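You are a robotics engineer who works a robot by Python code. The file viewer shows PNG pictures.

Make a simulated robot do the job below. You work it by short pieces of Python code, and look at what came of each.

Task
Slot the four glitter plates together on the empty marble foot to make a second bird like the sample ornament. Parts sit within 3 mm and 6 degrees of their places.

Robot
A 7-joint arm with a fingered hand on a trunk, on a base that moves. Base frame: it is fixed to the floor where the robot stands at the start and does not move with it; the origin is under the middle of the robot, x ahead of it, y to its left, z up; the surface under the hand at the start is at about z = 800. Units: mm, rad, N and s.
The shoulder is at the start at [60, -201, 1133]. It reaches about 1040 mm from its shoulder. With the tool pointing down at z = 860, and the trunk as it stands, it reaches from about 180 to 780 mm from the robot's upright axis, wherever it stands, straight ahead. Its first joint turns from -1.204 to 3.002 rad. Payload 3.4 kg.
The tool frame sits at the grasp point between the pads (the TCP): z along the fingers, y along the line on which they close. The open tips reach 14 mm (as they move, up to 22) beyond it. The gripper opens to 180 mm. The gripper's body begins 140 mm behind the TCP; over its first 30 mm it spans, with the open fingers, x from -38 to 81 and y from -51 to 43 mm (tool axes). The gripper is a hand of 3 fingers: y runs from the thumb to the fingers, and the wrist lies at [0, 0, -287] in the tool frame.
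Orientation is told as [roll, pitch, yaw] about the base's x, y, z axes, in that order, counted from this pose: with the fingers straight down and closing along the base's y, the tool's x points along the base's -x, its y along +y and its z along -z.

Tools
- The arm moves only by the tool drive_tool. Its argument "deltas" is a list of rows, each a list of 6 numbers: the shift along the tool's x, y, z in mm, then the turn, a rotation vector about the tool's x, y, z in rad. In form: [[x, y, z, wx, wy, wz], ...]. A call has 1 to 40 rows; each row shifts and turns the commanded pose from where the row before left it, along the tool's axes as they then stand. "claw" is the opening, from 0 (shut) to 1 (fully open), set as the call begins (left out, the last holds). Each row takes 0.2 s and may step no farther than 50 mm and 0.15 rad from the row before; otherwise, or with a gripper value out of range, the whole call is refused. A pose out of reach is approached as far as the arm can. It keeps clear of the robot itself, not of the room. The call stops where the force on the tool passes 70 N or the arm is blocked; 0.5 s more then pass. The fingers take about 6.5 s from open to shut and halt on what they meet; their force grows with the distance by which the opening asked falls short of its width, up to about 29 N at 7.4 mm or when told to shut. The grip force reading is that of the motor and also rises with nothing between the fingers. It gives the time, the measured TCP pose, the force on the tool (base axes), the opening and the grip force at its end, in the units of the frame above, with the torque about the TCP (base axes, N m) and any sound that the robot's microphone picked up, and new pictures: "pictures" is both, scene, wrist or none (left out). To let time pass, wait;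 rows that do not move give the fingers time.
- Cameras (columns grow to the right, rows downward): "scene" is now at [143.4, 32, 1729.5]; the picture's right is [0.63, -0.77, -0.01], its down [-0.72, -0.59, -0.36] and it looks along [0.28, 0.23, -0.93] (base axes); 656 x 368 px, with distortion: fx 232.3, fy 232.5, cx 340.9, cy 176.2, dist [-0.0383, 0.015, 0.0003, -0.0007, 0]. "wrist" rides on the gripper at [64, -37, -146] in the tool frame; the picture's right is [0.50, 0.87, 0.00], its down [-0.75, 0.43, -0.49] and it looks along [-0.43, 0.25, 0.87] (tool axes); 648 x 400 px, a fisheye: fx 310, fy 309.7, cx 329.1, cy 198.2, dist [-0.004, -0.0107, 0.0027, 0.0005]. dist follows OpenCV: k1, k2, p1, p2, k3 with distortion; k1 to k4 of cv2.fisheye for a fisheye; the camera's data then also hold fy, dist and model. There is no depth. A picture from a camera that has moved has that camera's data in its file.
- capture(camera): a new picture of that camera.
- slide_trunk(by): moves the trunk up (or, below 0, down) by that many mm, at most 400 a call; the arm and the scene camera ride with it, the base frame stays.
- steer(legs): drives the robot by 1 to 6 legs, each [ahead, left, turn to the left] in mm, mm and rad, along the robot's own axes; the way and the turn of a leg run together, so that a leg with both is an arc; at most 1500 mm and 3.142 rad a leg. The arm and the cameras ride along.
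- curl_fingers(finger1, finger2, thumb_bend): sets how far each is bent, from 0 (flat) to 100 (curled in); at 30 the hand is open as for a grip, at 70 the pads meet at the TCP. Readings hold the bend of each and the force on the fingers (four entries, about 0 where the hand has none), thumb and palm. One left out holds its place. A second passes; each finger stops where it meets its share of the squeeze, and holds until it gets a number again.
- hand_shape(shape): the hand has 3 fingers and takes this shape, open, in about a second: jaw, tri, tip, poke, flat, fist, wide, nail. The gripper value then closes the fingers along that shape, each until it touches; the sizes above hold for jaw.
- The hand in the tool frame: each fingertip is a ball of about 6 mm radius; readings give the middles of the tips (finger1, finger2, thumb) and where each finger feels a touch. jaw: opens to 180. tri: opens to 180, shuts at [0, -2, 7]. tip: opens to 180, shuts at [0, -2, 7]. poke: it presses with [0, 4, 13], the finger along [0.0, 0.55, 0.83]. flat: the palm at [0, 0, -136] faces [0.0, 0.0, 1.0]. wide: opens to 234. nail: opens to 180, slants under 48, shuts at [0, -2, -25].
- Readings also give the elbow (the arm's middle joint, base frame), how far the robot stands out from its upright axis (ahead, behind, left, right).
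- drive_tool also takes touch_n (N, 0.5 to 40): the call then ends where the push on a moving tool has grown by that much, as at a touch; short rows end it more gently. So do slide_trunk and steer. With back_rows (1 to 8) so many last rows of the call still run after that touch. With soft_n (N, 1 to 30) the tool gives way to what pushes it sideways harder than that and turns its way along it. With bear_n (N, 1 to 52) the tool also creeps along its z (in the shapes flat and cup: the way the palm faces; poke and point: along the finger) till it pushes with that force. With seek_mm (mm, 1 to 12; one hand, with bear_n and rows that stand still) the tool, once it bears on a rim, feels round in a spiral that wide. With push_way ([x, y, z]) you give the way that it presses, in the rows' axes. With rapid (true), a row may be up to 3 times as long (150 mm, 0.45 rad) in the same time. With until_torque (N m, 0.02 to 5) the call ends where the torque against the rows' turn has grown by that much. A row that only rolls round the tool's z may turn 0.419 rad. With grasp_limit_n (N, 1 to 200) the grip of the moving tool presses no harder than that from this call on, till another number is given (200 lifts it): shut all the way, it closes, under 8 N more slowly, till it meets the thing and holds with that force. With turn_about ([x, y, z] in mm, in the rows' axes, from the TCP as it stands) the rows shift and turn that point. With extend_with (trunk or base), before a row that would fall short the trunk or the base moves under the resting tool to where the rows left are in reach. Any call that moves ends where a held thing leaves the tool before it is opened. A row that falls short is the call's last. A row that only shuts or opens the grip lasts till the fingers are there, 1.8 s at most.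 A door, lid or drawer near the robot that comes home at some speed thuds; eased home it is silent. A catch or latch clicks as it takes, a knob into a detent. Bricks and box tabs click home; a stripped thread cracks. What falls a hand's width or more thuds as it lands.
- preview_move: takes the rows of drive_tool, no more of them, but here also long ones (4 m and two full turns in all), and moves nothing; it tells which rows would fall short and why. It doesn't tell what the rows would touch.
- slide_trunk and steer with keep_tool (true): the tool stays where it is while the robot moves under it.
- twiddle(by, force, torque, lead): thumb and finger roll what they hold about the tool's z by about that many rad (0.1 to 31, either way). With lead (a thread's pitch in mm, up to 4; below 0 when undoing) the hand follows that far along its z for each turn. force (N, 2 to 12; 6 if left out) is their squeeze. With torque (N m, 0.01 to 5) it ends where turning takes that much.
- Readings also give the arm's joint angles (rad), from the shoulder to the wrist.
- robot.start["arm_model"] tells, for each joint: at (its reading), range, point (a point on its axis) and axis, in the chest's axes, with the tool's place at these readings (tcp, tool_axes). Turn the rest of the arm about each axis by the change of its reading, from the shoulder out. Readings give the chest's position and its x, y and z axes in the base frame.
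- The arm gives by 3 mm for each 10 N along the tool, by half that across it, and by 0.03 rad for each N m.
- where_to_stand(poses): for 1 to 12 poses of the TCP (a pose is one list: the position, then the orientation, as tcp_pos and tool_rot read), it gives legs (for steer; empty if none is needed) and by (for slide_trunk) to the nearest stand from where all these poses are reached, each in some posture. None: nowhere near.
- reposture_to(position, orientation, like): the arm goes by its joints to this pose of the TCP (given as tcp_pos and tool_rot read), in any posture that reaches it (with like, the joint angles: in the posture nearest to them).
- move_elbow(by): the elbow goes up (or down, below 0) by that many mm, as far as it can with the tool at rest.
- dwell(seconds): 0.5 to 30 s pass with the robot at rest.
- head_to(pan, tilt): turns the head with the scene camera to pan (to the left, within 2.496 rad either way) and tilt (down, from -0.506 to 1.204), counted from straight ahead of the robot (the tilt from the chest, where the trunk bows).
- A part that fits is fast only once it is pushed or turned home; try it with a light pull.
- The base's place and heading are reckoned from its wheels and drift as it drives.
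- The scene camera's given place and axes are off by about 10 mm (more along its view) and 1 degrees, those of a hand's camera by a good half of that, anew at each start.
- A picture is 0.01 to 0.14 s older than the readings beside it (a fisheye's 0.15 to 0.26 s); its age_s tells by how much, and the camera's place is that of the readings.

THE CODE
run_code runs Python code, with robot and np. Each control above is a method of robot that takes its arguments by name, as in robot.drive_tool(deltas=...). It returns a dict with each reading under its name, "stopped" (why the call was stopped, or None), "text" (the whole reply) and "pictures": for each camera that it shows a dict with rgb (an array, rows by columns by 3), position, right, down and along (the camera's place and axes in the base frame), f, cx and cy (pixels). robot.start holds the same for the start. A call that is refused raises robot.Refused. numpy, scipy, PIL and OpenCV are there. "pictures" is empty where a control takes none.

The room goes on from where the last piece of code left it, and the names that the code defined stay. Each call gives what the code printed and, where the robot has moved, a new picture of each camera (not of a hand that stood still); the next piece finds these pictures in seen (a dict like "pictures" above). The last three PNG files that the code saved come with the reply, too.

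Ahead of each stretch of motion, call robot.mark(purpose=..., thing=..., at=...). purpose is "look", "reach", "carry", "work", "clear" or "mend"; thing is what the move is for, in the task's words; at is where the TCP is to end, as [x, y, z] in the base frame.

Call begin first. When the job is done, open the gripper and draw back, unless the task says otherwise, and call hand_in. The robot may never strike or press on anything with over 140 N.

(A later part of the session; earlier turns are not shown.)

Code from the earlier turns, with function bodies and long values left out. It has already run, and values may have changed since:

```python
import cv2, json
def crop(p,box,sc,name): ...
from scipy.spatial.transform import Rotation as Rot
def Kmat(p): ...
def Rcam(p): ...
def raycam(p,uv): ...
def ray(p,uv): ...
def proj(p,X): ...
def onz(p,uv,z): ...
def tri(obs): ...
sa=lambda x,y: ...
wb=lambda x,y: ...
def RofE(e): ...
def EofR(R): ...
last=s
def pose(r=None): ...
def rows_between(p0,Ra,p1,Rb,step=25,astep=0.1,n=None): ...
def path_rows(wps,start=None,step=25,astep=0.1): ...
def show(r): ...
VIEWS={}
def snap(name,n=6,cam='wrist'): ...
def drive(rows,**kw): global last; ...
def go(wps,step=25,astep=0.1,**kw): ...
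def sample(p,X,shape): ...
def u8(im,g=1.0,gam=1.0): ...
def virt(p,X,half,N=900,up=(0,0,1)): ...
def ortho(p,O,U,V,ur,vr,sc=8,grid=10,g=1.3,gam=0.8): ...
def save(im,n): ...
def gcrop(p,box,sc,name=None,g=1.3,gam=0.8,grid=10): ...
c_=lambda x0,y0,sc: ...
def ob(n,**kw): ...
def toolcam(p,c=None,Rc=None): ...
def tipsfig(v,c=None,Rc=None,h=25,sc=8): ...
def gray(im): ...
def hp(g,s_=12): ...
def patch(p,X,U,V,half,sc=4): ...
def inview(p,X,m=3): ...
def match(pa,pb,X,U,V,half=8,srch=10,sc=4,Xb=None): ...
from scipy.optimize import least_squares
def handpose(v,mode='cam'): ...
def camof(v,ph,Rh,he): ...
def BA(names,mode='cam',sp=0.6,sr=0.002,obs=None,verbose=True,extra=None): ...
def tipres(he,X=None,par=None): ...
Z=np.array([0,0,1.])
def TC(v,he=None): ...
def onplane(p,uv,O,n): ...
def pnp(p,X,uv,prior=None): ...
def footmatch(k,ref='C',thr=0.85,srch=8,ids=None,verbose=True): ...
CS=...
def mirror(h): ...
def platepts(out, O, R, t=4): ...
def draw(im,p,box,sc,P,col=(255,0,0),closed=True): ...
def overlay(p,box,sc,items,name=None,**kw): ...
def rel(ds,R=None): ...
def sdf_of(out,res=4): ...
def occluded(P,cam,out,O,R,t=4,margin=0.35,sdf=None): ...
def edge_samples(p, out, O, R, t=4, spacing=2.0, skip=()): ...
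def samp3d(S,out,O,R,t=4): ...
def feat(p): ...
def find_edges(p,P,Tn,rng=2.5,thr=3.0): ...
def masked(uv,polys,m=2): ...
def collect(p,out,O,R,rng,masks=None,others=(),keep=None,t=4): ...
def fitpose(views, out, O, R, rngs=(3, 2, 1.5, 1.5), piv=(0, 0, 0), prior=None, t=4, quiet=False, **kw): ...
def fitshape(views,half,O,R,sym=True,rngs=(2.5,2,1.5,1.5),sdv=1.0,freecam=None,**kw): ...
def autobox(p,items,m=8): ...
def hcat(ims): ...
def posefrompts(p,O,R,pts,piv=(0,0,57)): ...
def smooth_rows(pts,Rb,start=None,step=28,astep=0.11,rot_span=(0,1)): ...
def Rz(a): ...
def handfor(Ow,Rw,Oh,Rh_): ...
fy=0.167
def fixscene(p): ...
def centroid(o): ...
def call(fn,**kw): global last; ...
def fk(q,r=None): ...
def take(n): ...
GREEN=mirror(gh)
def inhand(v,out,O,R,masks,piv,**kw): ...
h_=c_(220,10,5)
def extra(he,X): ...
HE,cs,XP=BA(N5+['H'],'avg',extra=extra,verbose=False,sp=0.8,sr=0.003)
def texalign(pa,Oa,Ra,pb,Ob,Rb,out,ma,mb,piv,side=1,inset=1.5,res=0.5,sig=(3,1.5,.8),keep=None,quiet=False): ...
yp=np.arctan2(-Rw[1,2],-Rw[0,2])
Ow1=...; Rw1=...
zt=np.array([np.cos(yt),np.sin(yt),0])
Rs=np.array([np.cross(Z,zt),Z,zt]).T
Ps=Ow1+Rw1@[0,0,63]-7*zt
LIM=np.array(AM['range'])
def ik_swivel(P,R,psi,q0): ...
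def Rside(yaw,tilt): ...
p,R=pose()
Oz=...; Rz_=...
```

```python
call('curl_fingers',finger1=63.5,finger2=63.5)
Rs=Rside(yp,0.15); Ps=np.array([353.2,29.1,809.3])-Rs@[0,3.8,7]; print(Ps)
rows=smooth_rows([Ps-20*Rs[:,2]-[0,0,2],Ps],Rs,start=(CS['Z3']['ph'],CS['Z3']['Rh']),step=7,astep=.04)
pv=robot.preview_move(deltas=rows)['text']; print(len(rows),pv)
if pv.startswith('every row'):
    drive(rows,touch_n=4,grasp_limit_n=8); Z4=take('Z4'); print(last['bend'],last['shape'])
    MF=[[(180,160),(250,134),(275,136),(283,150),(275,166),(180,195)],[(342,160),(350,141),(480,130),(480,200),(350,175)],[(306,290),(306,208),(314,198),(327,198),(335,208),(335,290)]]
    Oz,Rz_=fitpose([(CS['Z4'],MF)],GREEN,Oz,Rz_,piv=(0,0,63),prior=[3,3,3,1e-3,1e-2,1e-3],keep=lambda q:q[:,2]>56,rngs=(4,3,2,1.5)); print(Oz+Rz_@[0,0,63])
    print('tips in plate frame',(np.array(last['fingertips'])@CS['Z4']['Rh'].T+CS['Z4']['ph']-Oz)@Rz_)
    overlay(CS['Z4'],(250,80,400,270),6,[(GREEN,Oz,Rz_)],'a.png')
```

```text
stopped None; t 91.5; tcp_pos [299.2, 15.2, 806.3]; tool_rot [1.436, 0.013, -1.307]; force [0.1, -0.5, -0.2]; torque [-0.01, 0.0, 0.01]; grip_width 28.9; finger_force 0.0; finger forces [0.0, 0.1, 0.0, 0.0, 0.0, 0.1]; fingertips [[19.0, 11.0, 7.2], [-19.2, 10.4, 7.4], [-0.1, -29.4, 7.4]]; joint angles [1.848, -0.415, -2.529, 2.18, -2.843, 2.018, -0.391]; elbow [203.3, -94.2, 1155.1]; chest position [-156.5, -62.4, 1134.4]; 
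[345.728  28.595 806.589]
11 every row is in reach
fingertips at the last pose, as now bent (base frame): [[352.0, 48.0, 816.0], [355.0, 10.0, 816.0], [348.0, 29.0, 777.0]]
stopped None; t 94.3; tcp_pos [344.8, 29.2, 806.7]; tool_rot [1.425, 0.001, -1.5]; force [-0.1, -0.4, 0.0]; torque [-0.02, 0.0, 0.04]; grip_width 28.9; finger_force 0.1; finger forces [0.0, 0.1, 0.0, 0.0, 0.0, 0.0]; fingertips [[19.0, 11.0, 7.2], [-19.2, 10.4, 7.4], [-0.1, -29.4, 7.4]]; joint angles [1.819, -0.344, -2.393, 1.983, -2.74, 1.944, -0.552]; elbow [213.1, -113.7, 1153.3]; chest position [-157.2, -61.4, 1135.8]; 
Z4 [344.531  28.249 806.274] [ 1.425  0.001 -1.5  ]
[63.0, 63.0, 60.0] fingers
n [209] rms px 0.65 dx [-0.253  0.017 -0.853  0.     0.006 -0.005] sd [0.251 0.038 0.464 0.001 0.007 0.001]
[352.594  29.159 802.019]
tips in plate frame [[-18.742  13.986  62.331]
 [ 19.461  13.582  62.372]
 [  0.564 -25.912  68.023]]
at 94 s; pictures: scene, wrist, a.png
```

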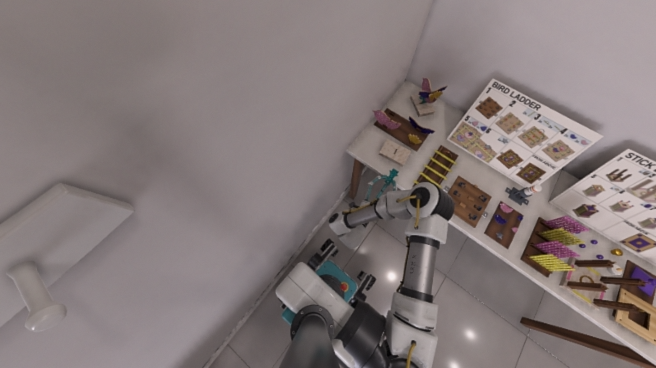

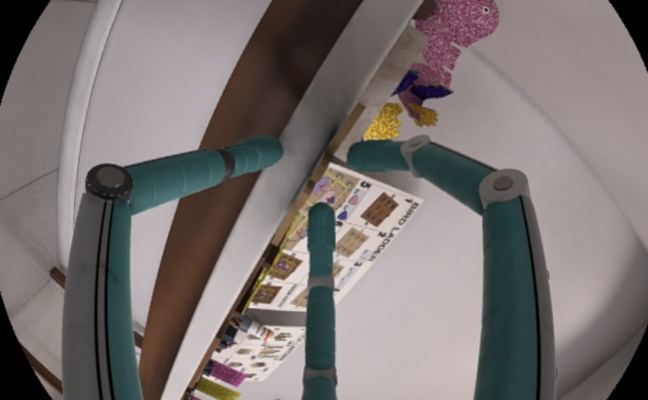

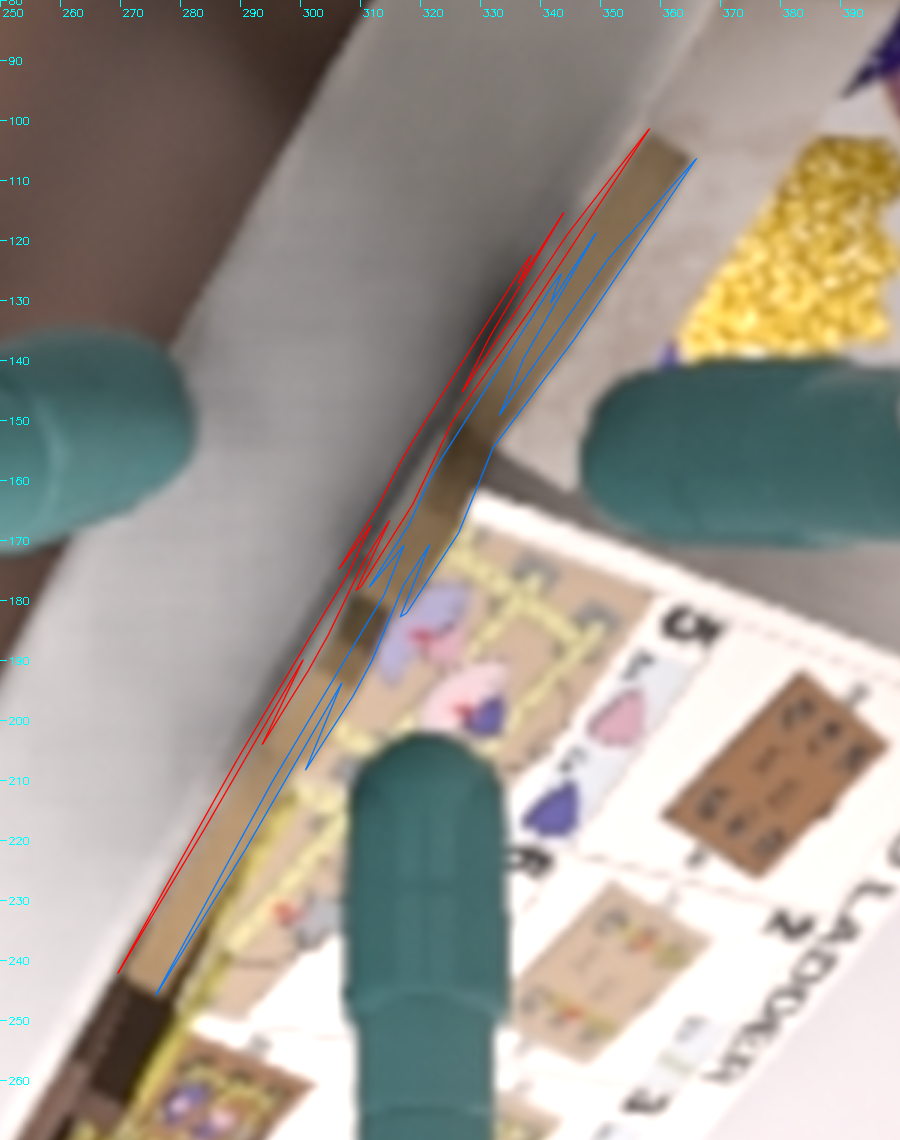

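```python
drive([[0,0,1,0,0,0]]*2)
call('curl_fingers',thumb_bend=70); print(last['bend'],last.get('touch'))
Z5=take('Z5')
print('tips in plate frame',(np.array(last['fingertips'])@CS['Z5']['Rh'].T+CS['Z5']['ph']-Oz)@Rz_)
overlay(CS['Z5'],(250,80,400,270),6,[(GREEN,Oz,Rz_)],'a.png')
```

```text
stopped None; t 95.1; tcp_pos [345.8, 29.7, 805.4]; tool_rot [1.425, 0.001, -1.502]; force [-0.4, 0.0, 0.4]; torque [0.02, -0.01, -0.02]; grip_width 28.9; finger_force 0.1; finger forces [0.1, 0.0, 0.1, 0.0, 0.0, 0.1]; fingertips [[19.0, 11.0, 7.2], [-19.2, 10.4, 7.4], [-0.1, -29.4, 7.4]]; joint angles [1.819, -0.344, -2.393, 1.977, -2.742, 1.939, -0.553]; elbow [213.1, -113.7, 1153.3]; chest position [-157.2, -61.3, 1135.8]; 
stopped None; t 96.5; tcp_pos [345.9, 29.7, 805.4]; tool_rot [1.425, 0.001, -1.502]; force [0.3, 0.6, 0.0]; torque [0.01, 0.0, -0.03]; grip_width 16.2; finger_force 0.0; finger forces [0.0, 0.0, 0.0, 0.0, 0.0, 0.0]; fingertips [[19.0, 11.0, 7.2], [-19.2, 10.4, 7.4], [0.4, -14.2, 8.2]]; joint angles [1.819, -0.344, -2.393, 1.977, -2.742, 1.939, -0.553]; elbow [213.1, -113.7, 1153.3]; chest position [-157.2, -61.3, 1135.8]; 
[63.0, 63.0, 68.0] None
Z5 [346.175  28.639 805.626] [ 1.424  0.    -1.502]
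tips in plate frame [[-18.995  13.323  60.623]
 [ 19.208  12.93   60.719]
 [ -0.259 -11.643  63.389]]
at 97 s; pictures: scene, wrist, a.png
```

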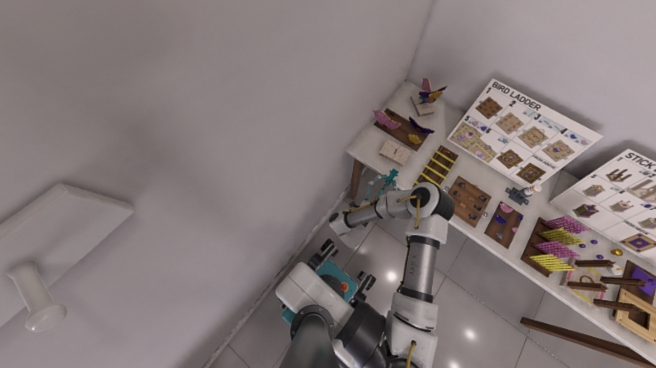

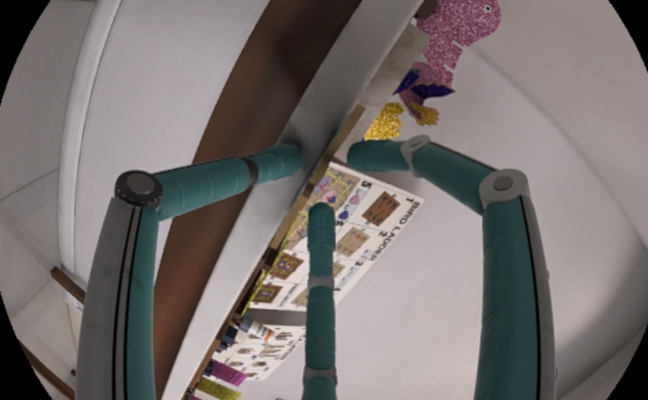

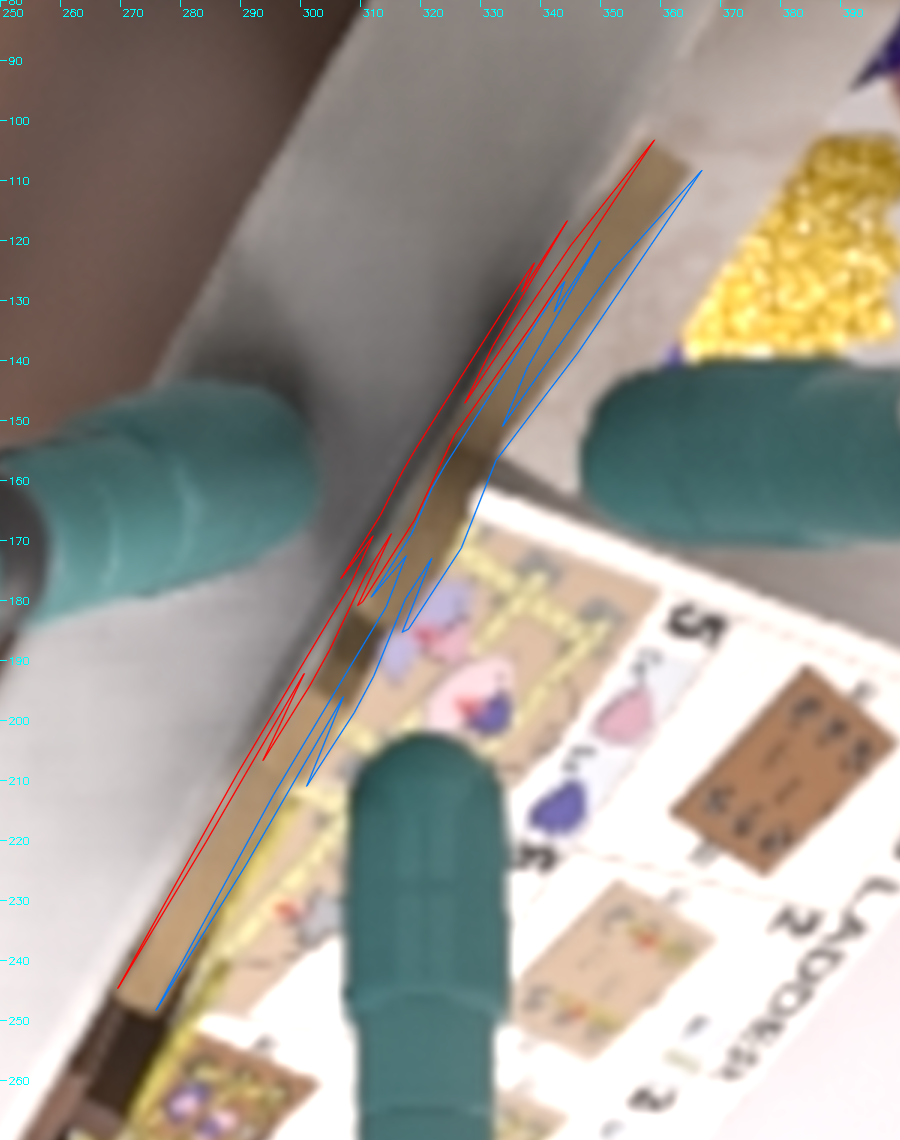

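```python
call('curl_fingers',thumb_bend=76); print(last['bend'],last.get('touch'))
Z6=take('Z6')
print('tips in plate frame',(np.array(last['fingertips'])@CS['Z6']['Rh'].T+CS['Z6']['ph']-Oz)@Rz_)
overlay(CS['Z6'],(250,80,400,270),6,[(GREEN,Oz,Rz_)],'a.png')
```

```text
stopped None; t 97.7; tcp_pos [345.9, 29.7, 805.6]; tool_rot [1.425, -0.001, -1.502]; force [0.1, 0.0, 0.2]; torque [-0.04, -0.04, 0.02]; grip_width 7.8; finger_force 7.0; finger forces [3.3, 3.4, 0.1, 0.1, 6.4, 0.0]; fingertips [[18.6, 12.0, 7.2], [-18.9, 11.6, 7.2], [0.1, 0.9, 3.4]]; joint angles [1.819, -0.344, -2.393, 1.977, -2.742, 1.939, -0.553]; elbow [213.1, -113.7, 1153.3]; chest position [-157.2, -61.3, 1135.8]; 
[63.0, 63.0, 73.0] [[18.6, 7.8, 6.6], [-19.0, 8.0, 6.8], [0.0, 4.2, 4.1]]
Z6 [346.169  28.639 805.79 ] [ 1.424 -0.001 -1.502]
tips in plate frame [[-18.613  14.464  60.491]
 [ 18.888  14.332  60.752]
 [ -0.069   4.16   65.957]]
at 98 s; pictures: scene, wrist, a.png
```

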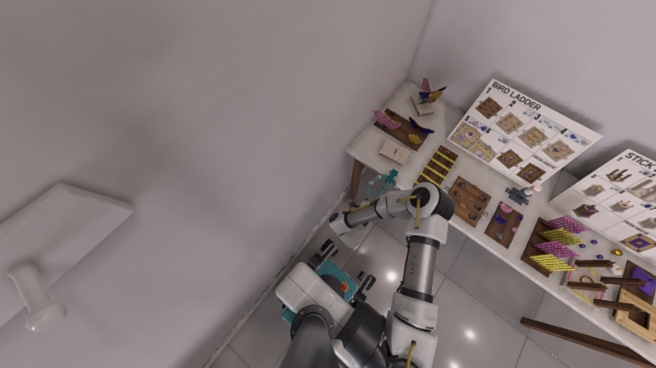

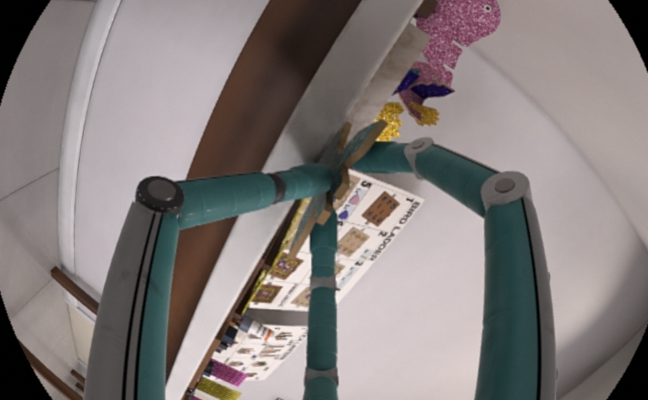

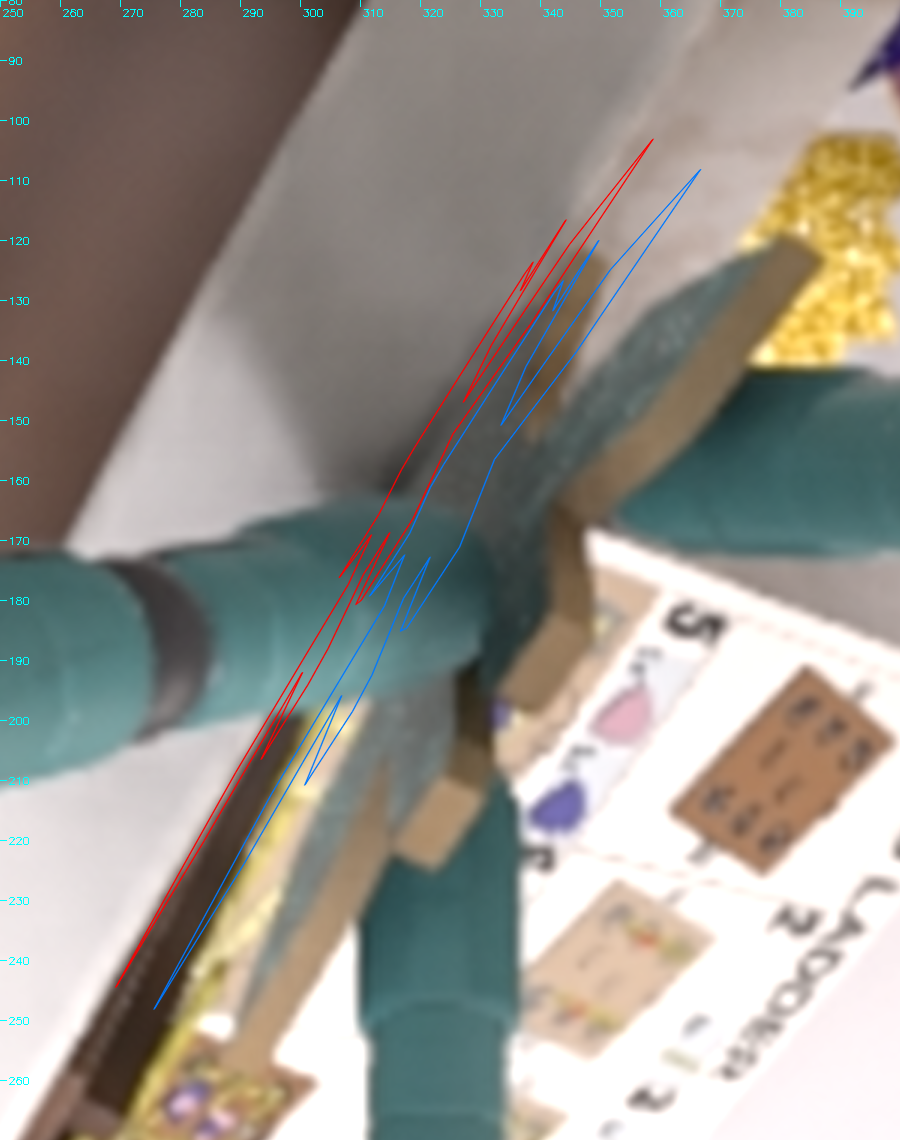

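```python
drive(rel([(0,0,3),(0,0,5),(0,0,6),(0,0,6),(0,0,4)])); print(last['bend'],last.get('touch'))
Z7=take('Z7')
gcrop(Z7,(250,80,410,270),6,'a.png')
```

```text
stopped None; t 99.1; tcp_pos [346.5, 27.7, 828.7]; tool_rot [1.423, -0.001, -1.5]; force [-0.3, 0.2, -0.8]; torque [0.0, 0.02, -0.02]; grip_width 7.7; finger_force 6.7; finger forces [3.3, 3.2, 0.1, 0.0, 6.7, 0.0]; fingertips [[18.6, 12.0, 7.2], [-18.9, 11.5, 8.4], [0.1, 0.9, 3.4]]; joint angles [1.876, -0.328, -2.354, 2.028, -2.712, 1.941, -0.56]; elbow [214.4, -118.2, 1172.2]; chest position [-157.2, -61.3, 1135.8]; 
[63.0, 63.0, 74.0] [[19.0, 8.6, 6.3], [-19.0, 6.6, 7.0], [0.1, 4.4, 4.8]]
Z7 [345.712  26.923 828.866] [ 1.423 -0.002 -1.5  ]
at 99 s; pictures: scene, wrist, a.png
```

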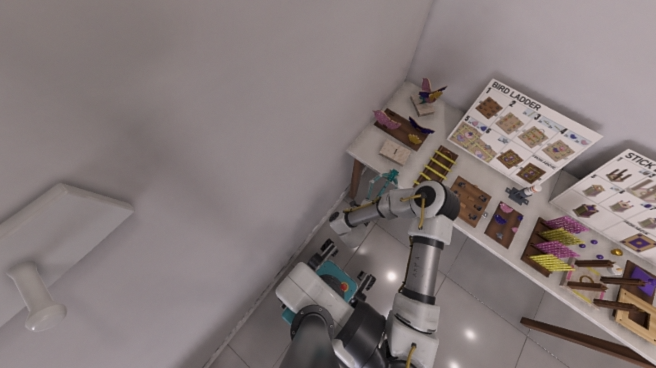

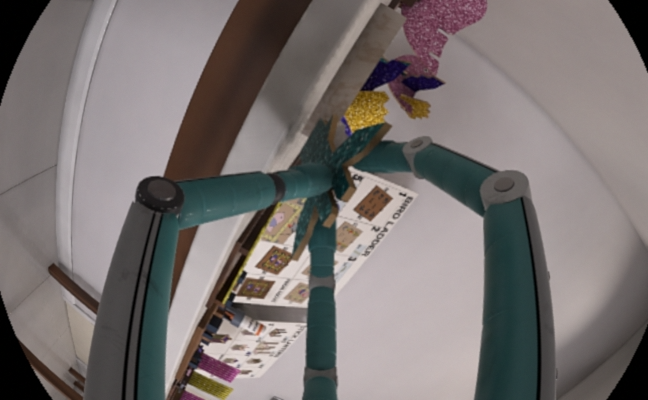

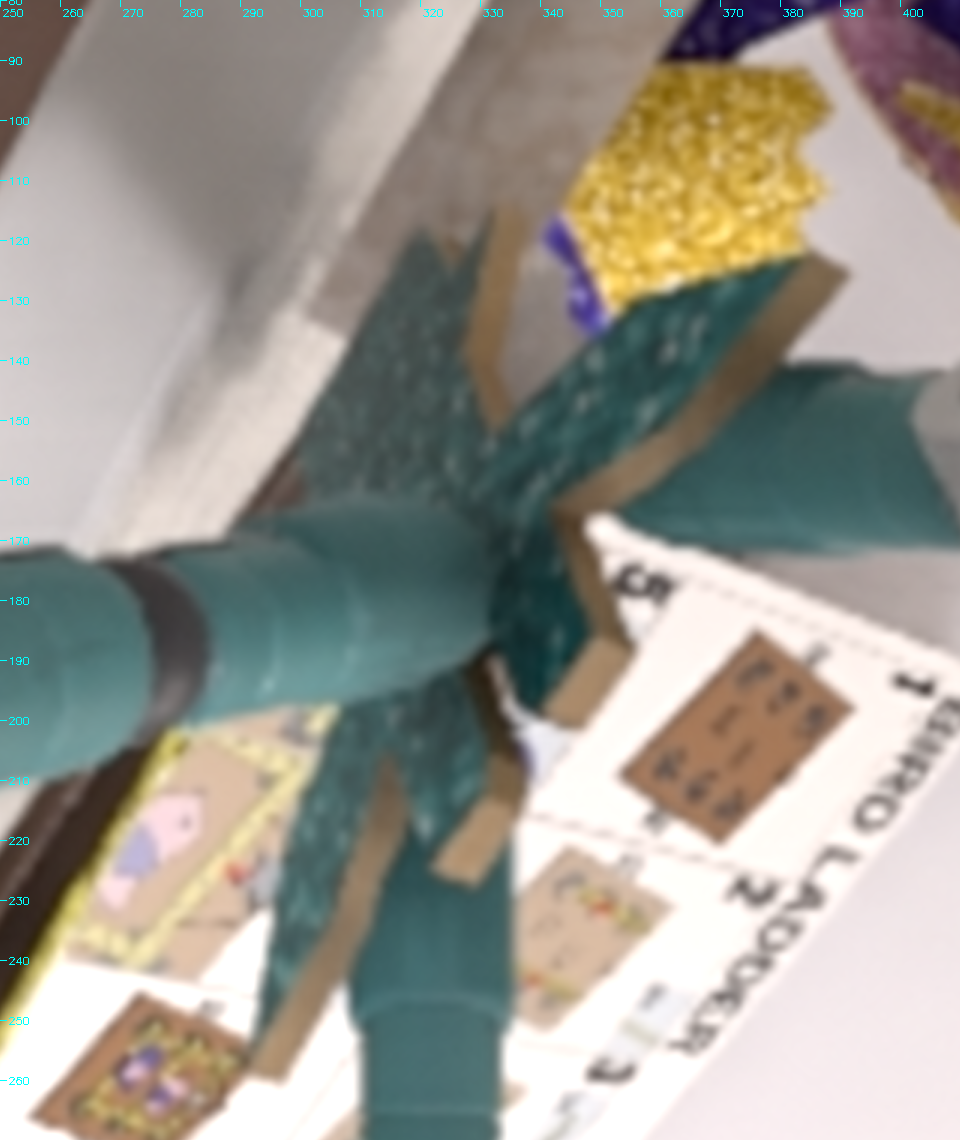

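```python
z_=c_(250,80,6)
pts=[((-44,-2,76),z_(812,252)),((-44,2,76),z_(852,274)),((44,-2,76),z_(248,1074)),((44,2,76),z_(284,1084)),((-24,-2,18.2),z_(497,205)),((-24,2,18.2),z_(528,210)),((-12,-2,82),z_(594,635)),((-12,2,82),z_(634,648)),((-4.2,-2,82),z_(542,716)),((-4.2,2,82),z_(583,731)),((12,-2,82),z_(433,870)),((12,2,82),z_(475,886))]
Oh,Rh_=posefrompts(TC(Z7),(Oz-CS['Z6']['ph'])@CS['Z6']['Rh'],CS['Z6']['Rh'].T@Rz_,pts)
MZ=[[z_(0,550),z_(240,535),z_(330,500),z_(440,495),z_(495,560),z_(495,630),z_(450,675),z_(0,780)]]
Oh,Rh_=inhand(Z7,GREEN,Oh,Rh_,MZ,(0,0,60)); print(Rh_, (np.array(last['touch'])-Oh)@Rh_)
overlay(TC(Z7),(270,100,410,270),7,[(GREEN,Oh,Rh_)],'a.png')
SLOT=np.mean([XP[k] for k in('slotNR','slotFR','slotNL','slotFL')],0); SLOT[2]=821.4; print(SLOT)
for a in (0,np.pi):
    Pt,Rt=handfor(SLOT+[-3,0,25],Rz(fy+a),Oh,Rh_); print(Pt,EofR(Rt),np.linalg.norm(Rot.from_matrix(pose()[1].T@Rt).as_rotvec()))
    rows=smooth_rows([(350,40,930),Pt+[-10,0,40],Pt],Rt,step=25,astep=.1)
    print(len(rows),robot.preview_move(deltas=rows)['text'])
```

```text
pts res 1.07
n [337] rms px 0.34 dx [ 0.114  0.071 -0.074  0.007 -0.007 -0.006] sd [0.086 0.099 0.195 0.001 0.002 0.001]
piv [-0.75   5.479  7.798] origin [-1.392 -7.599 66.351] drot [ 0.007 -0.007 -0.006]
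[[-1.    -0.009  0.011]
 [-0.007  0.976  0.218]
 [-0.012  0.218 -0.976]] [[-19.75    2.538  62.353]
 [ 18.251   1.087  60.828]
 [ -0.806  -1.714  62.699]]
[478.402  85.034 821.4  ]
[475.966  77.976 912.823] [0.22  0.011 0.176] 1.978317436346735
30 would fall short: row 19, 20, 21, 22, 23, 24, 25, 26, 27, 28 (row 19: joint 3, 5 at its end (1 is at the shoulder); short by 12.0 mm and 0.105 rad; another posture of the arm reaches the last pose; with extend_with the robot looks for a place from which the rows are in reach)
fingertips at the last pose, as now bent (base frame): [[455.0, 88.0, 911.0], [492.0, 95.0, 909.0], [476.0, 80.0, 911.0]]
[474.837  92.091 912.823] [ 0.22   0.011 -2.965] 1.8176652628027552
28 every row is in reach
fingertips at the last pose, as now bent (base frame): [[496.0, 83.0, 911.0], [458.0, 76.0, 909.0], [475.0, 92.0, 911.0]]
at 99 s; pictures: scene, wrist, a.png
```

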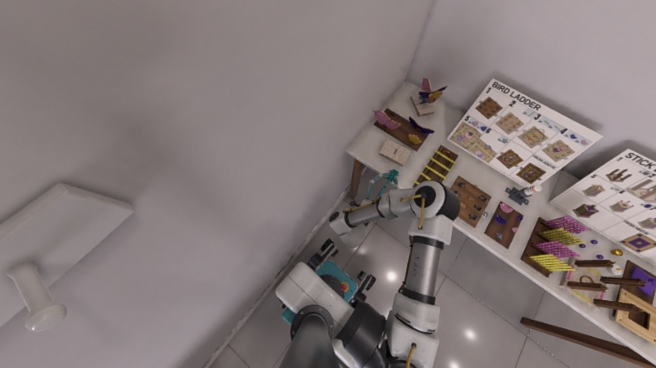

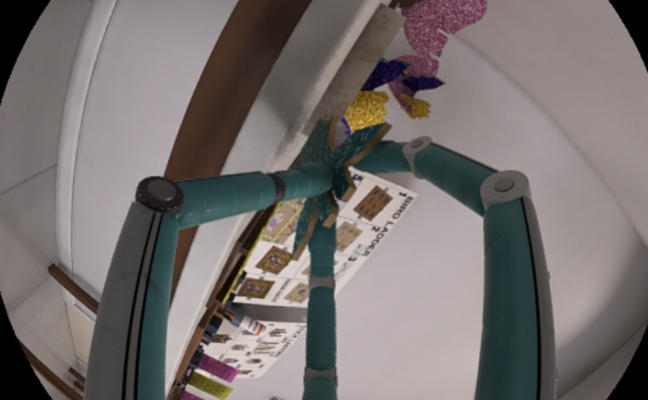

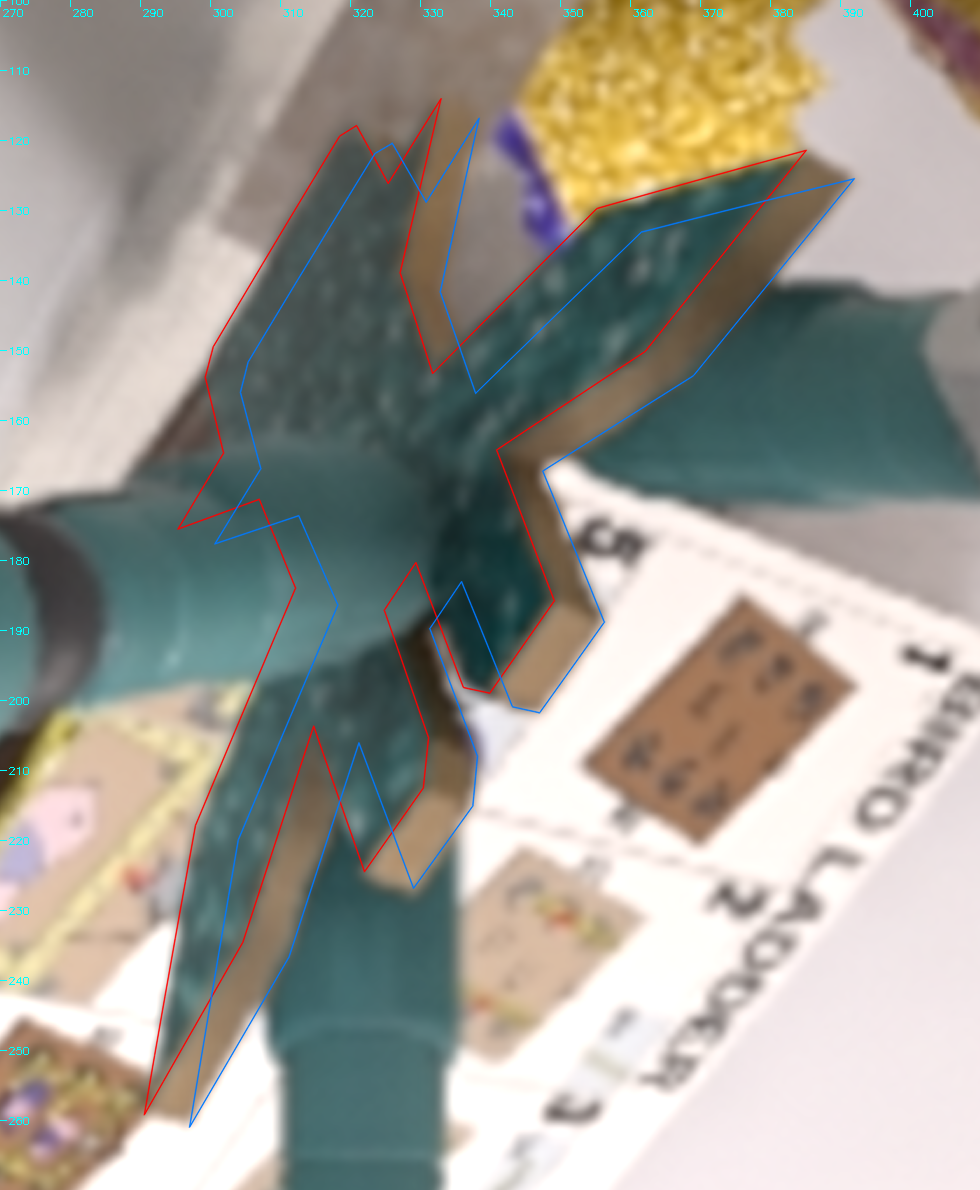

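```python
Pt,Rt=handfor(SLOT+[-3,0,50],Rz(fy+np.pi),Oh,Rh_); mv=np.array([170,35,0])
rows=smooth_rows([(335,35,915),Pt-mv],Rt,step=25,astep=.1,rot_span=(0.05,1))
pv=robot.preview_move(deltas=rows)['text']; print(len(rows),pv)
print('lowest plate point on the way',[round(float((np.vstack(platepts(GREEN,q+R@Oh,R@Rh_)))[:,2].min())) for q,R in zip(smooth_rows.Q,smooth_rows.R)])
if pv.startswith('every row'):
    robot.mark(purpose='carry',thing='green glitter plate (stem)',at=[475,92,870])
    drive(rows); print(last.get('touch'))
    Z8=take('Z8'); Oh,Rh_=inhand(Z8,GREEN,Oh,Rh_,MZ,(0,0,60),rngs=(5,3,2,1.5))
```

```text
29 every row is in reach
fingertips at the last pose, as now bent (base frame): [[326.0, 48.0, 935.0], [289.0, 41.0, 934.0], [305.0, 57.0, 935.0]]
lowest plate point on the way [810, 810, 811, 813, 816, 817, 818, 820, 822, 824, 826, 828, 830, 833, 835, 838, 841, 845, 848, 851, 855, 858, 861, 864, 866, 868, 870, 871, 872, 872]
stopped None; t 105.4; tcp_pos [305.5, 59.1, 940.1]; tool_rot [0.221, 0.013, -2.964]; force [-0.1, 0.0, -0.9]; torque [-0.02, 0.03, -0.04]; grip_width 7.9; finger_force 7.0; finger forces [3.3, 3.3, 0.0, 0.0, 6.6, 0.0]; fingertips [[18.9, 11.5, 8.0], [-18.9, 11.5, 8.4], [0.1, 0.9, 3.4]]; joint angles [1.941, 0.005, -1.625, 1.342, -1.44, 1.768, -0.429]; elbow [234.2, -232.8, 1220.3]; chest position [-155.9, -61.8, 1135.0]; 
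[[18.7, 7.6, 5.3], [-19.1, 7.8, 6.1], [0.1, 3.6, 5.6]]
Z8 [305.827  57.711 939.216] [ 0.221  0.014 -2.963]
n [335] rms px 0.37 dx [-0.073 -0.076  0.161 -0.017  0.003  0.002] sd [0.073 0.09  0.184 0.001 0.001 0.001]
piv [-0.675  5.441  7.625] origin [-1.135 -8.654 65.944] drot [-0.017  0.003  0.002]
at 105 s; pictures: scene, wrist
```

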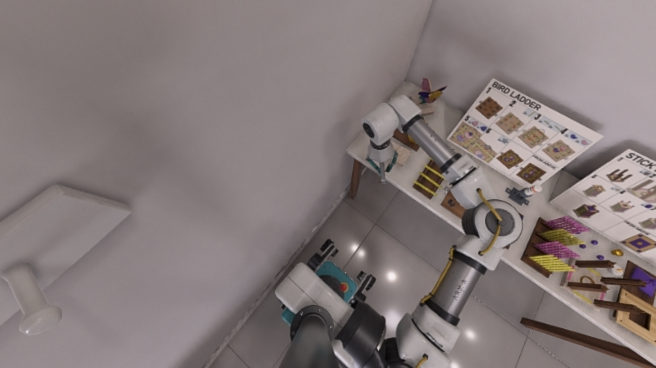

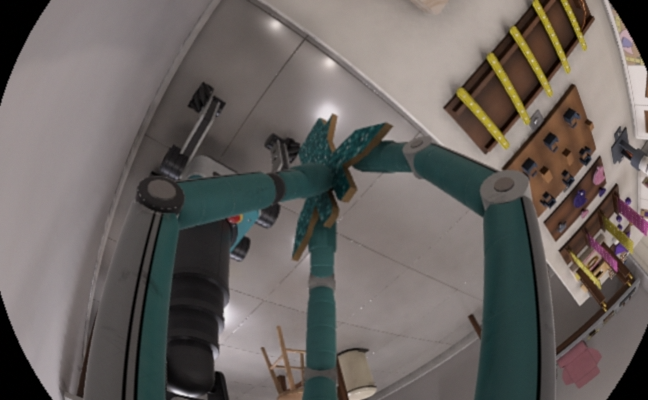

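```python
call('steer',legs=[[170,33,0]]); print(last['robot x, y, heading'],last['stands out'],last.get('touch'))
a1_=take('a1'); Oh,Rh_=inhand(a1_,GREEN,Oh,Rh_,MZ,(0,0,60),rngs=(5,3,2,1.5))
FOOT=np.array([XP[k] for k in('footNL','footFL','footFR','footNR')]); FOOT[:,2]=821.4
SL=np.array([XP[k] for k in('slotNL','slotFL','slotFR','slotNR')])
box=(200,0,440,200); im=gcrop(a1_,box,5,g=1.1,gam=1.0); draw(im,CS['a1'],np.array(box),5,FOOT); draw(im,CS['a1'],np.array(box),5,SL); save(im,'a.png')
```

```text
stopped None; t 107.3; tcp_pos [474.5, 92.0, 939.5]; tool_rot [0.219, 0.014, -2.961]; force [-0.2, -0.3, -0.2]; torque [-0.01, 0.0, 0.02]; grip_width 8.0; finger_force 6.8; finger forces [3.3, 3.3, 0.0, 0.0, 6.6, 0.0]; fingertips [[18.9, 11.5, 8.0], [-18.9, 11.5, 8.4], [0.1, 0.9, 3.4]]; joint angles [1.941, 0.007, -1.625, 1.342, -1.44, 1.768, -0.429]; elbow [402.6, -202.3, 1219.2]; chest position [13.1, -29.7, 1134.3]; 
[-35.7, -27.8, 0.001] [603.0, 275.0, 260.0, 263.0] [[18.7, 8.2, 6.0], [-18.4, 8.0, 6.1], [-0.4, 5.1, 4.9]]
a1 [474.3    91.286 939.137] [ 0.22   0.016 -2.961]
n [337] rms px 0.34 dx [-0.015  0.004 -0.012  0.    -0.001 -0.001] sd [0.074 0.094 0.185 0.001 0.001 0.001]
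piv [-0.66   5.442  7.637] origin [-1.152 -8.643 65.959] drot [ 0.    -0.001 -0.001]
at 107 s; pictures: scene, wrist, a.png
```

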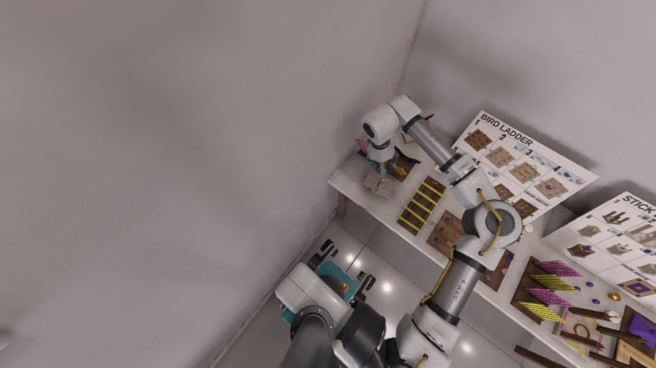

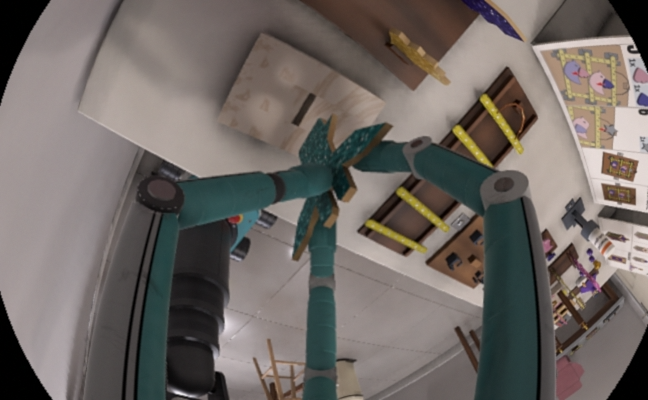

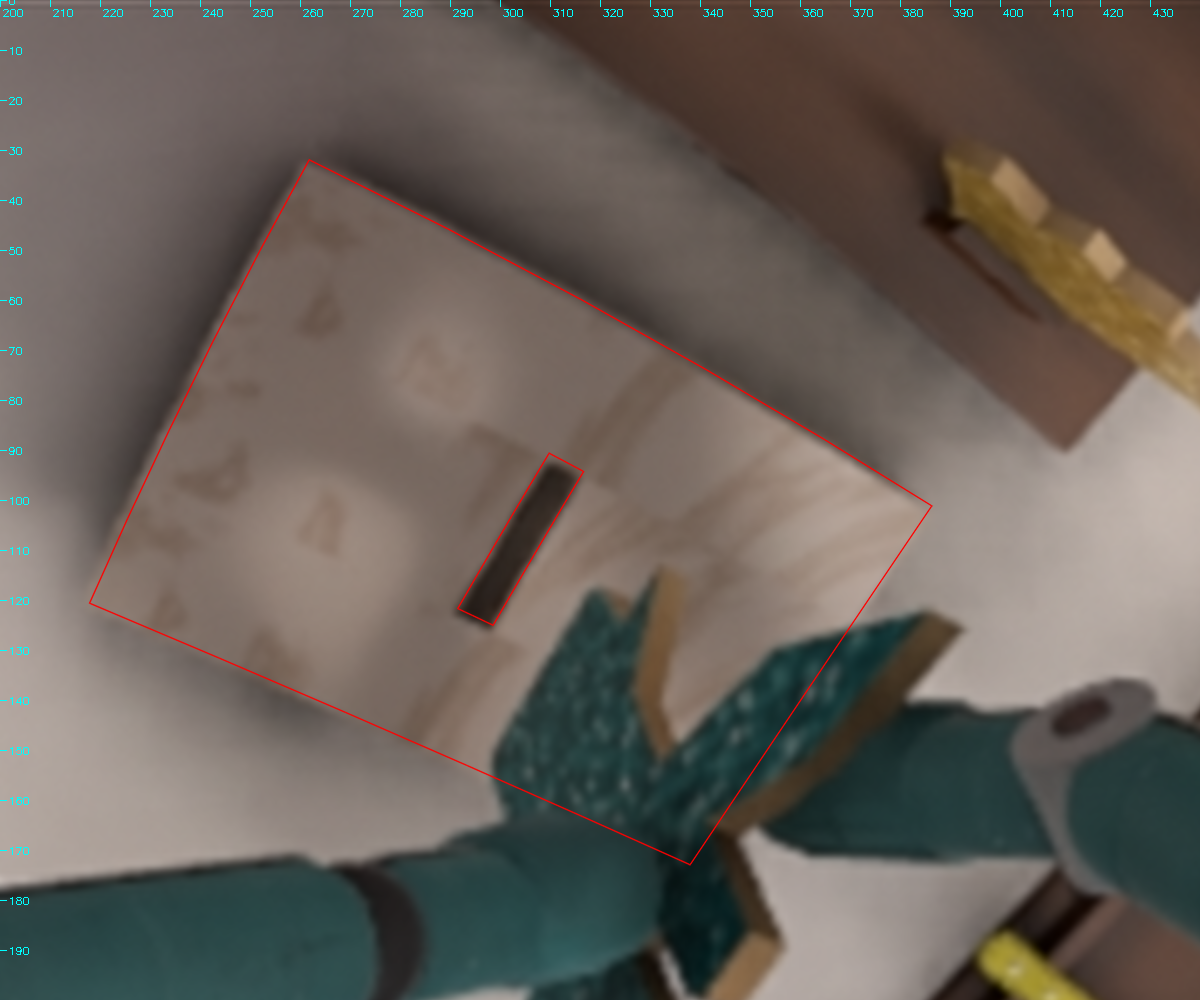

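```python
Rfoot=Rz(fy)
FG=[SLOT+Rfoot@[a,b,0] for a in(-30,-15,0,15,30) for b in(-50,-35,-20,20,35,50)]+[SLOT+Rfoot@[a,-4,0] for a in(-28,28)]
MH=[[h_(0,860),h_(270,825),h_(335,800),h_(345,720),h_(520,675),h_(700,640),h_(1050,790),h_(1050,1100),h_(0,1100)]]
def patchfree(p,X,masks,h=9):
    return not masked(proj(p,[X+[a,b,0] for a in(-h,0,h) for b in(-h,0,h)]),masks).any() and inview(p,[X+[a,b,0] for a in(-h,h) for b in(-h,h)])
def hull(p,out,O,R): return cv2.convexHull(proj(p,np.vstack(platepts(out,O,R))).astype(np.float32))[:,0]
def polys(p,out,O,R): return [proj(p,f_) for f_ in platepts(out,O,R)]
def locate(k,masks,thr=0.8,srch=5,sp=(3,3,1.0),sr=0.003):
    v=VIEWS[k]; ph,Rh=handpose(v,'avg'); c0=camof(v,ph,Rh,HE); Xs=[];uvs=[]
    for X in FG:
        ref='H' if patchfree(CS['H'],X,MH) else 'C'
        if not patchfree(c0,X,masks,8): continue
        uv,sc_,d=match(CS[ref],c0,X,(1,0,0),(0,1,0),half=6,srch=srch)
        if sc_>thr: Xs.append(X);uvs.append(uv)
    Xs,uvs=np.array(Xs),np.array(uvs)
    mk=lambda x:camof(v,ph+x[:3],Rot.from_rotvec(x[3:]).as_matrix()@Rh,HE)
    so=least_squares(lambda x:np.r_[(proj(mk(x),Xs)-uvs).ravel()/.25,x/np.r_[sp,[sr]*3]],np.zeros(6),loss='soft_l1',x_scale=[1,1,1,.003,.003,.003])
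    CS[k]=mk(so.x); print('locate',k,len(Xs),'med px',np.median(np.linalg.norm(proj(CS[k],Xs)-uvs,axis=1)).round(2),so.x[:3],so.x[3:]*1000); return CS[k]
MZ2=MZ+[[(140,178),(255,170),(255,210),(140,230)],[(350,165),(375,140),(420,134),(500,170),(480,210),(410,175)]]
def plate_world(c,Oh,Rh_):
    O=c['ph']+c['Rh']@Oh; R=c['Rh']@Rh_; return O,R
c=locate('a1',MZ2+polys(TC(a1_),GREEN,Oh,Rh_))
O,R=plate_world(c,Oh,Rh_); print('tab rel slot',(O-SLOT)@Rfoot,Rot.from_matrix(Rz(fy+np.pi).T@R).as_rotvec())
Pt,Rt=handfor(SLOT+[0,0,6],Rz(fy+np.pi),Oh,Rh_)
drive(smooth_rows([Pt+[0,0,15],Pt],Rt,start=(c['ph'],c['Rh']),step=10))
a2_=take('a2'); Oh,Rh_=inhand(a2_,GREEN,Oh,Rh_,MZ,(0,0,60),keep=lambda q:q[:,2]>8)
c=locate('a2',MZ2+polys(TC(a2_),GREEN,Oh,Rh_))
O,R=plate_world(c,Oh,Rh_); print('tab rel slot',(O-SLOT)@Rfoot,Rot.from_matrix(Rz(fy+np.pi).T@R).as_rotvec())
box=(275,95,355,175); im=overlay(c,box,8,[(GREEN,O,R)]); draw(im,c,np.array(box),8,SL,(255,255,0)); save(hcat([im,gcrop(a2_,box,8)]),'a.png')
```

```text
locate a1 14 med px 0.23 [1.232 0.144 0.295] [-0.469 -0.5    5.442]
tab rel slot [-1.743  0.788 51.77 ] [-0.017  0.008  0.011]
stopped None; t 109.2; tcp_pos [476.9, 91.9, 894.1]; tool_rot [0.232, 0.011, -2.971]; force [-0.4, 0.1, -0.6]; torque [0.02, -0.03, -0.02]; grip_width 7.9; finger_force 6.9; finger forces [3.3, 3.4, 0.1, 0.1, 6.6, 0.0]; fingertips [[18.9, 11.5, 8.0], [-18.9, 11.5, 8.4], [0.1, 0.9, 3.4]]; joint angles [1.883, -0.003, -1.67, 1.344, -1.484, 1.723, -0.412]; elbow [407.4, -195.7, 1196.5]; chest position [13.3, -29.3, 1134.2]; 
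a2 [476.05   90.976 894.091] [ 0.231  0.011 -2.971]
n [313] rms px 0.33 dx [-0.141 -0.135  0.172 -0.003  0.005  0.002] sd [0.084 0.098 0.186 0.001 0.002 0.001]
piv [-0.516  5.352  7.44 ] origin [-0.721 -8.931 65.715] drot [-0.003  0.005  0.002]
locate a2 11 med px 0.21 [0.796 1.058 0.175] [-0.006  0.451  5.183]
tab rel slot [-0.324  0.801  6.849] [-0.009  0.007  0.003]
at 109 s; pictures: scene, wrist, a.png
```

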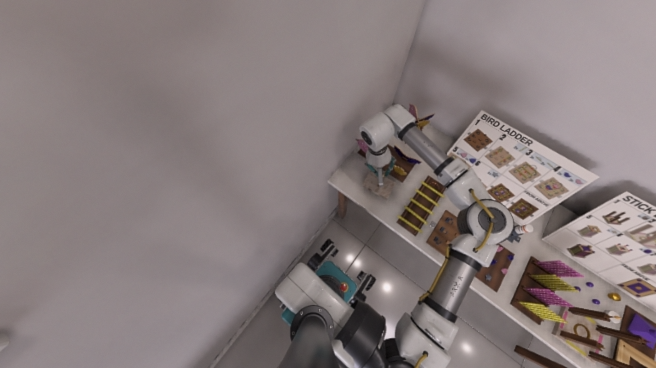

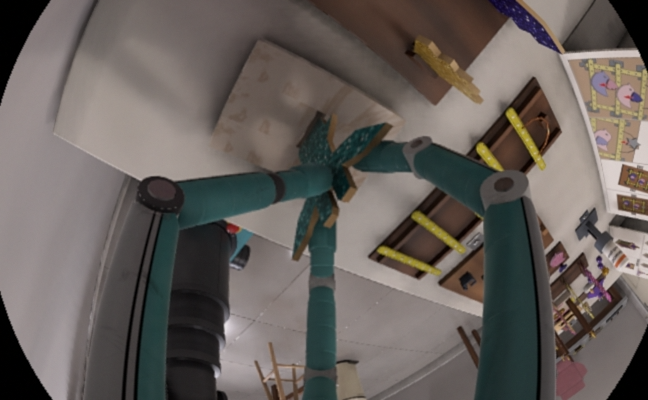

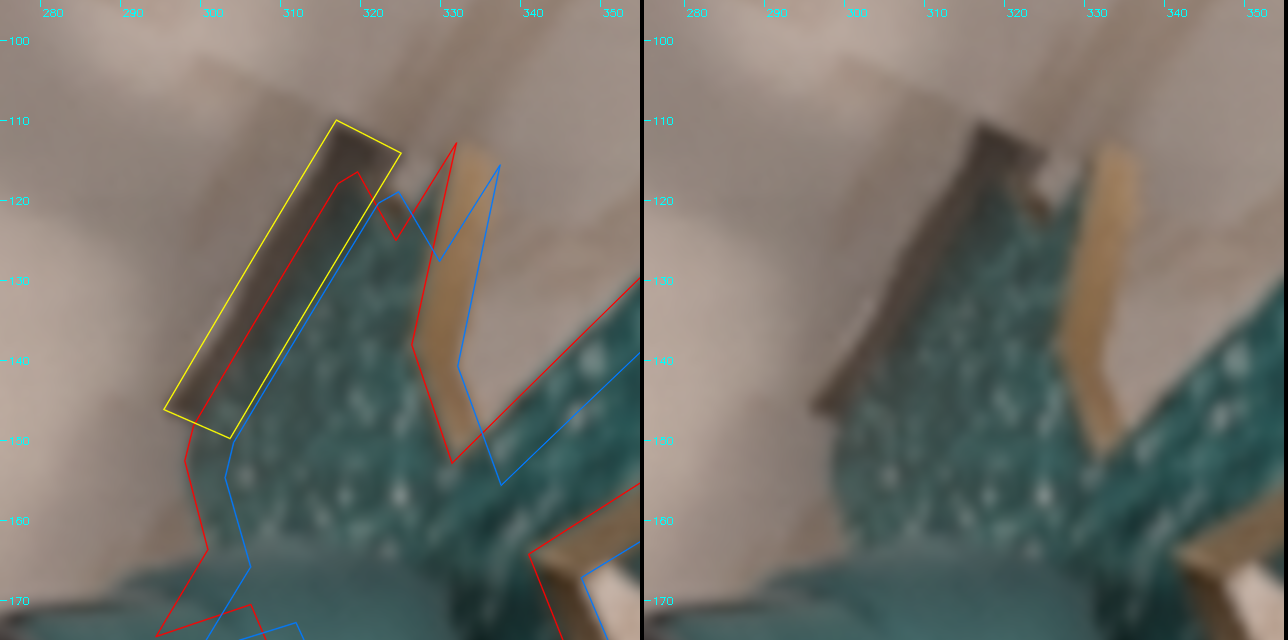

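```python
e=-Rfoot@[-0.32,0.8,0]
drive(rel([e/2-2*Z]*2+[-1.5*Z]*14),touch_n=2.5); print(last.get('touch'))
a3_=take('a3')
def above(c,O,R,z):
    Ow,Rw=plate_world(c,O,R); return lambda q:(Ow+q@Rw.T)[:,2]>z
Oh,Rh_=inhand(a3_,GREEN,Oh,Rh_,MZ,(0,0,60),keep=above(CS['a3'],Oh,Rh_,823),rngs=(4,3,2,1.5))
c=locate('a3',MZ2+polys(TC(a3_),GREEN,Oh,Rh_))
O,R=plate_world(c,Oh,Rh_); print('tab rel slot',(O-SLOT)@Rfoot,Rot.from_matrix(Rz(fy+np.pi).T@R).as_rotvec())
box=(275,95,355,175); im=overlay(c,box,8,[(GREEN,O,R)]); draw(im,c,np.array(box),8,SL,(255,255,0)); save(hcat([im,gcrop(a3_,box,8)]),'a.png')
```

```text
stopped stopped in row 16: the force on the tool changed by as much as was asked; the commanded pose now lies on the row's line, as far along as the tool got; t 113.2; tcp_pos [477.4, 91.0, 869.0]; tool_rot [0.239, 0.003, -2.969]; force [-0.7, -0.1, 0.8]; torque [-0.01, 0.02, 0.01]; grip_width 7.9; finger_force 7.4; finger forces [3.6, 3.2, 0.0, 0.1, 7.2, 0.0]; fingertips [[18.9, 11.5, 8.0], [-18.9, 11.5, 8.4], [0.1, 0.9, 3.4]]; joint angles [1.85, -0.009, -1.695, 1.339, -1.506, 1.7, -0.412]; elbow [408.2, -195.1, 1184.5]; chest position [13.1, -29.4, 1134.2]; 
[[19.8, 7.2, 5.9], [-18.7, 8.2, 5.9], [-0.3, 3.2, 4.9]]
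a3 [476.88   89.979 869.346] [ 0.239  0.004 -2.97 ]
n [298] rms px 0.34 dx [ 0.04   0.062  0.428 -0.023 -0.007 -0.007] sd [0.096 0.104 0.193 0.002 0.003 0.002]
piv [-0.555  5.514  7.038] origin [ -1.143 -10.102  64.968] drot [-0.023 -0.007 -0.007]
locate a3 7 med px 0.3 [1.007 0.762 0.294] [ 0.291 -0.211  0.986]
tab rel slot [ -0.37    0.188 -17.28 ] [-0.025 -0.005 -0.007]
at 113 s; pictures: scene, wrist, a.png
```

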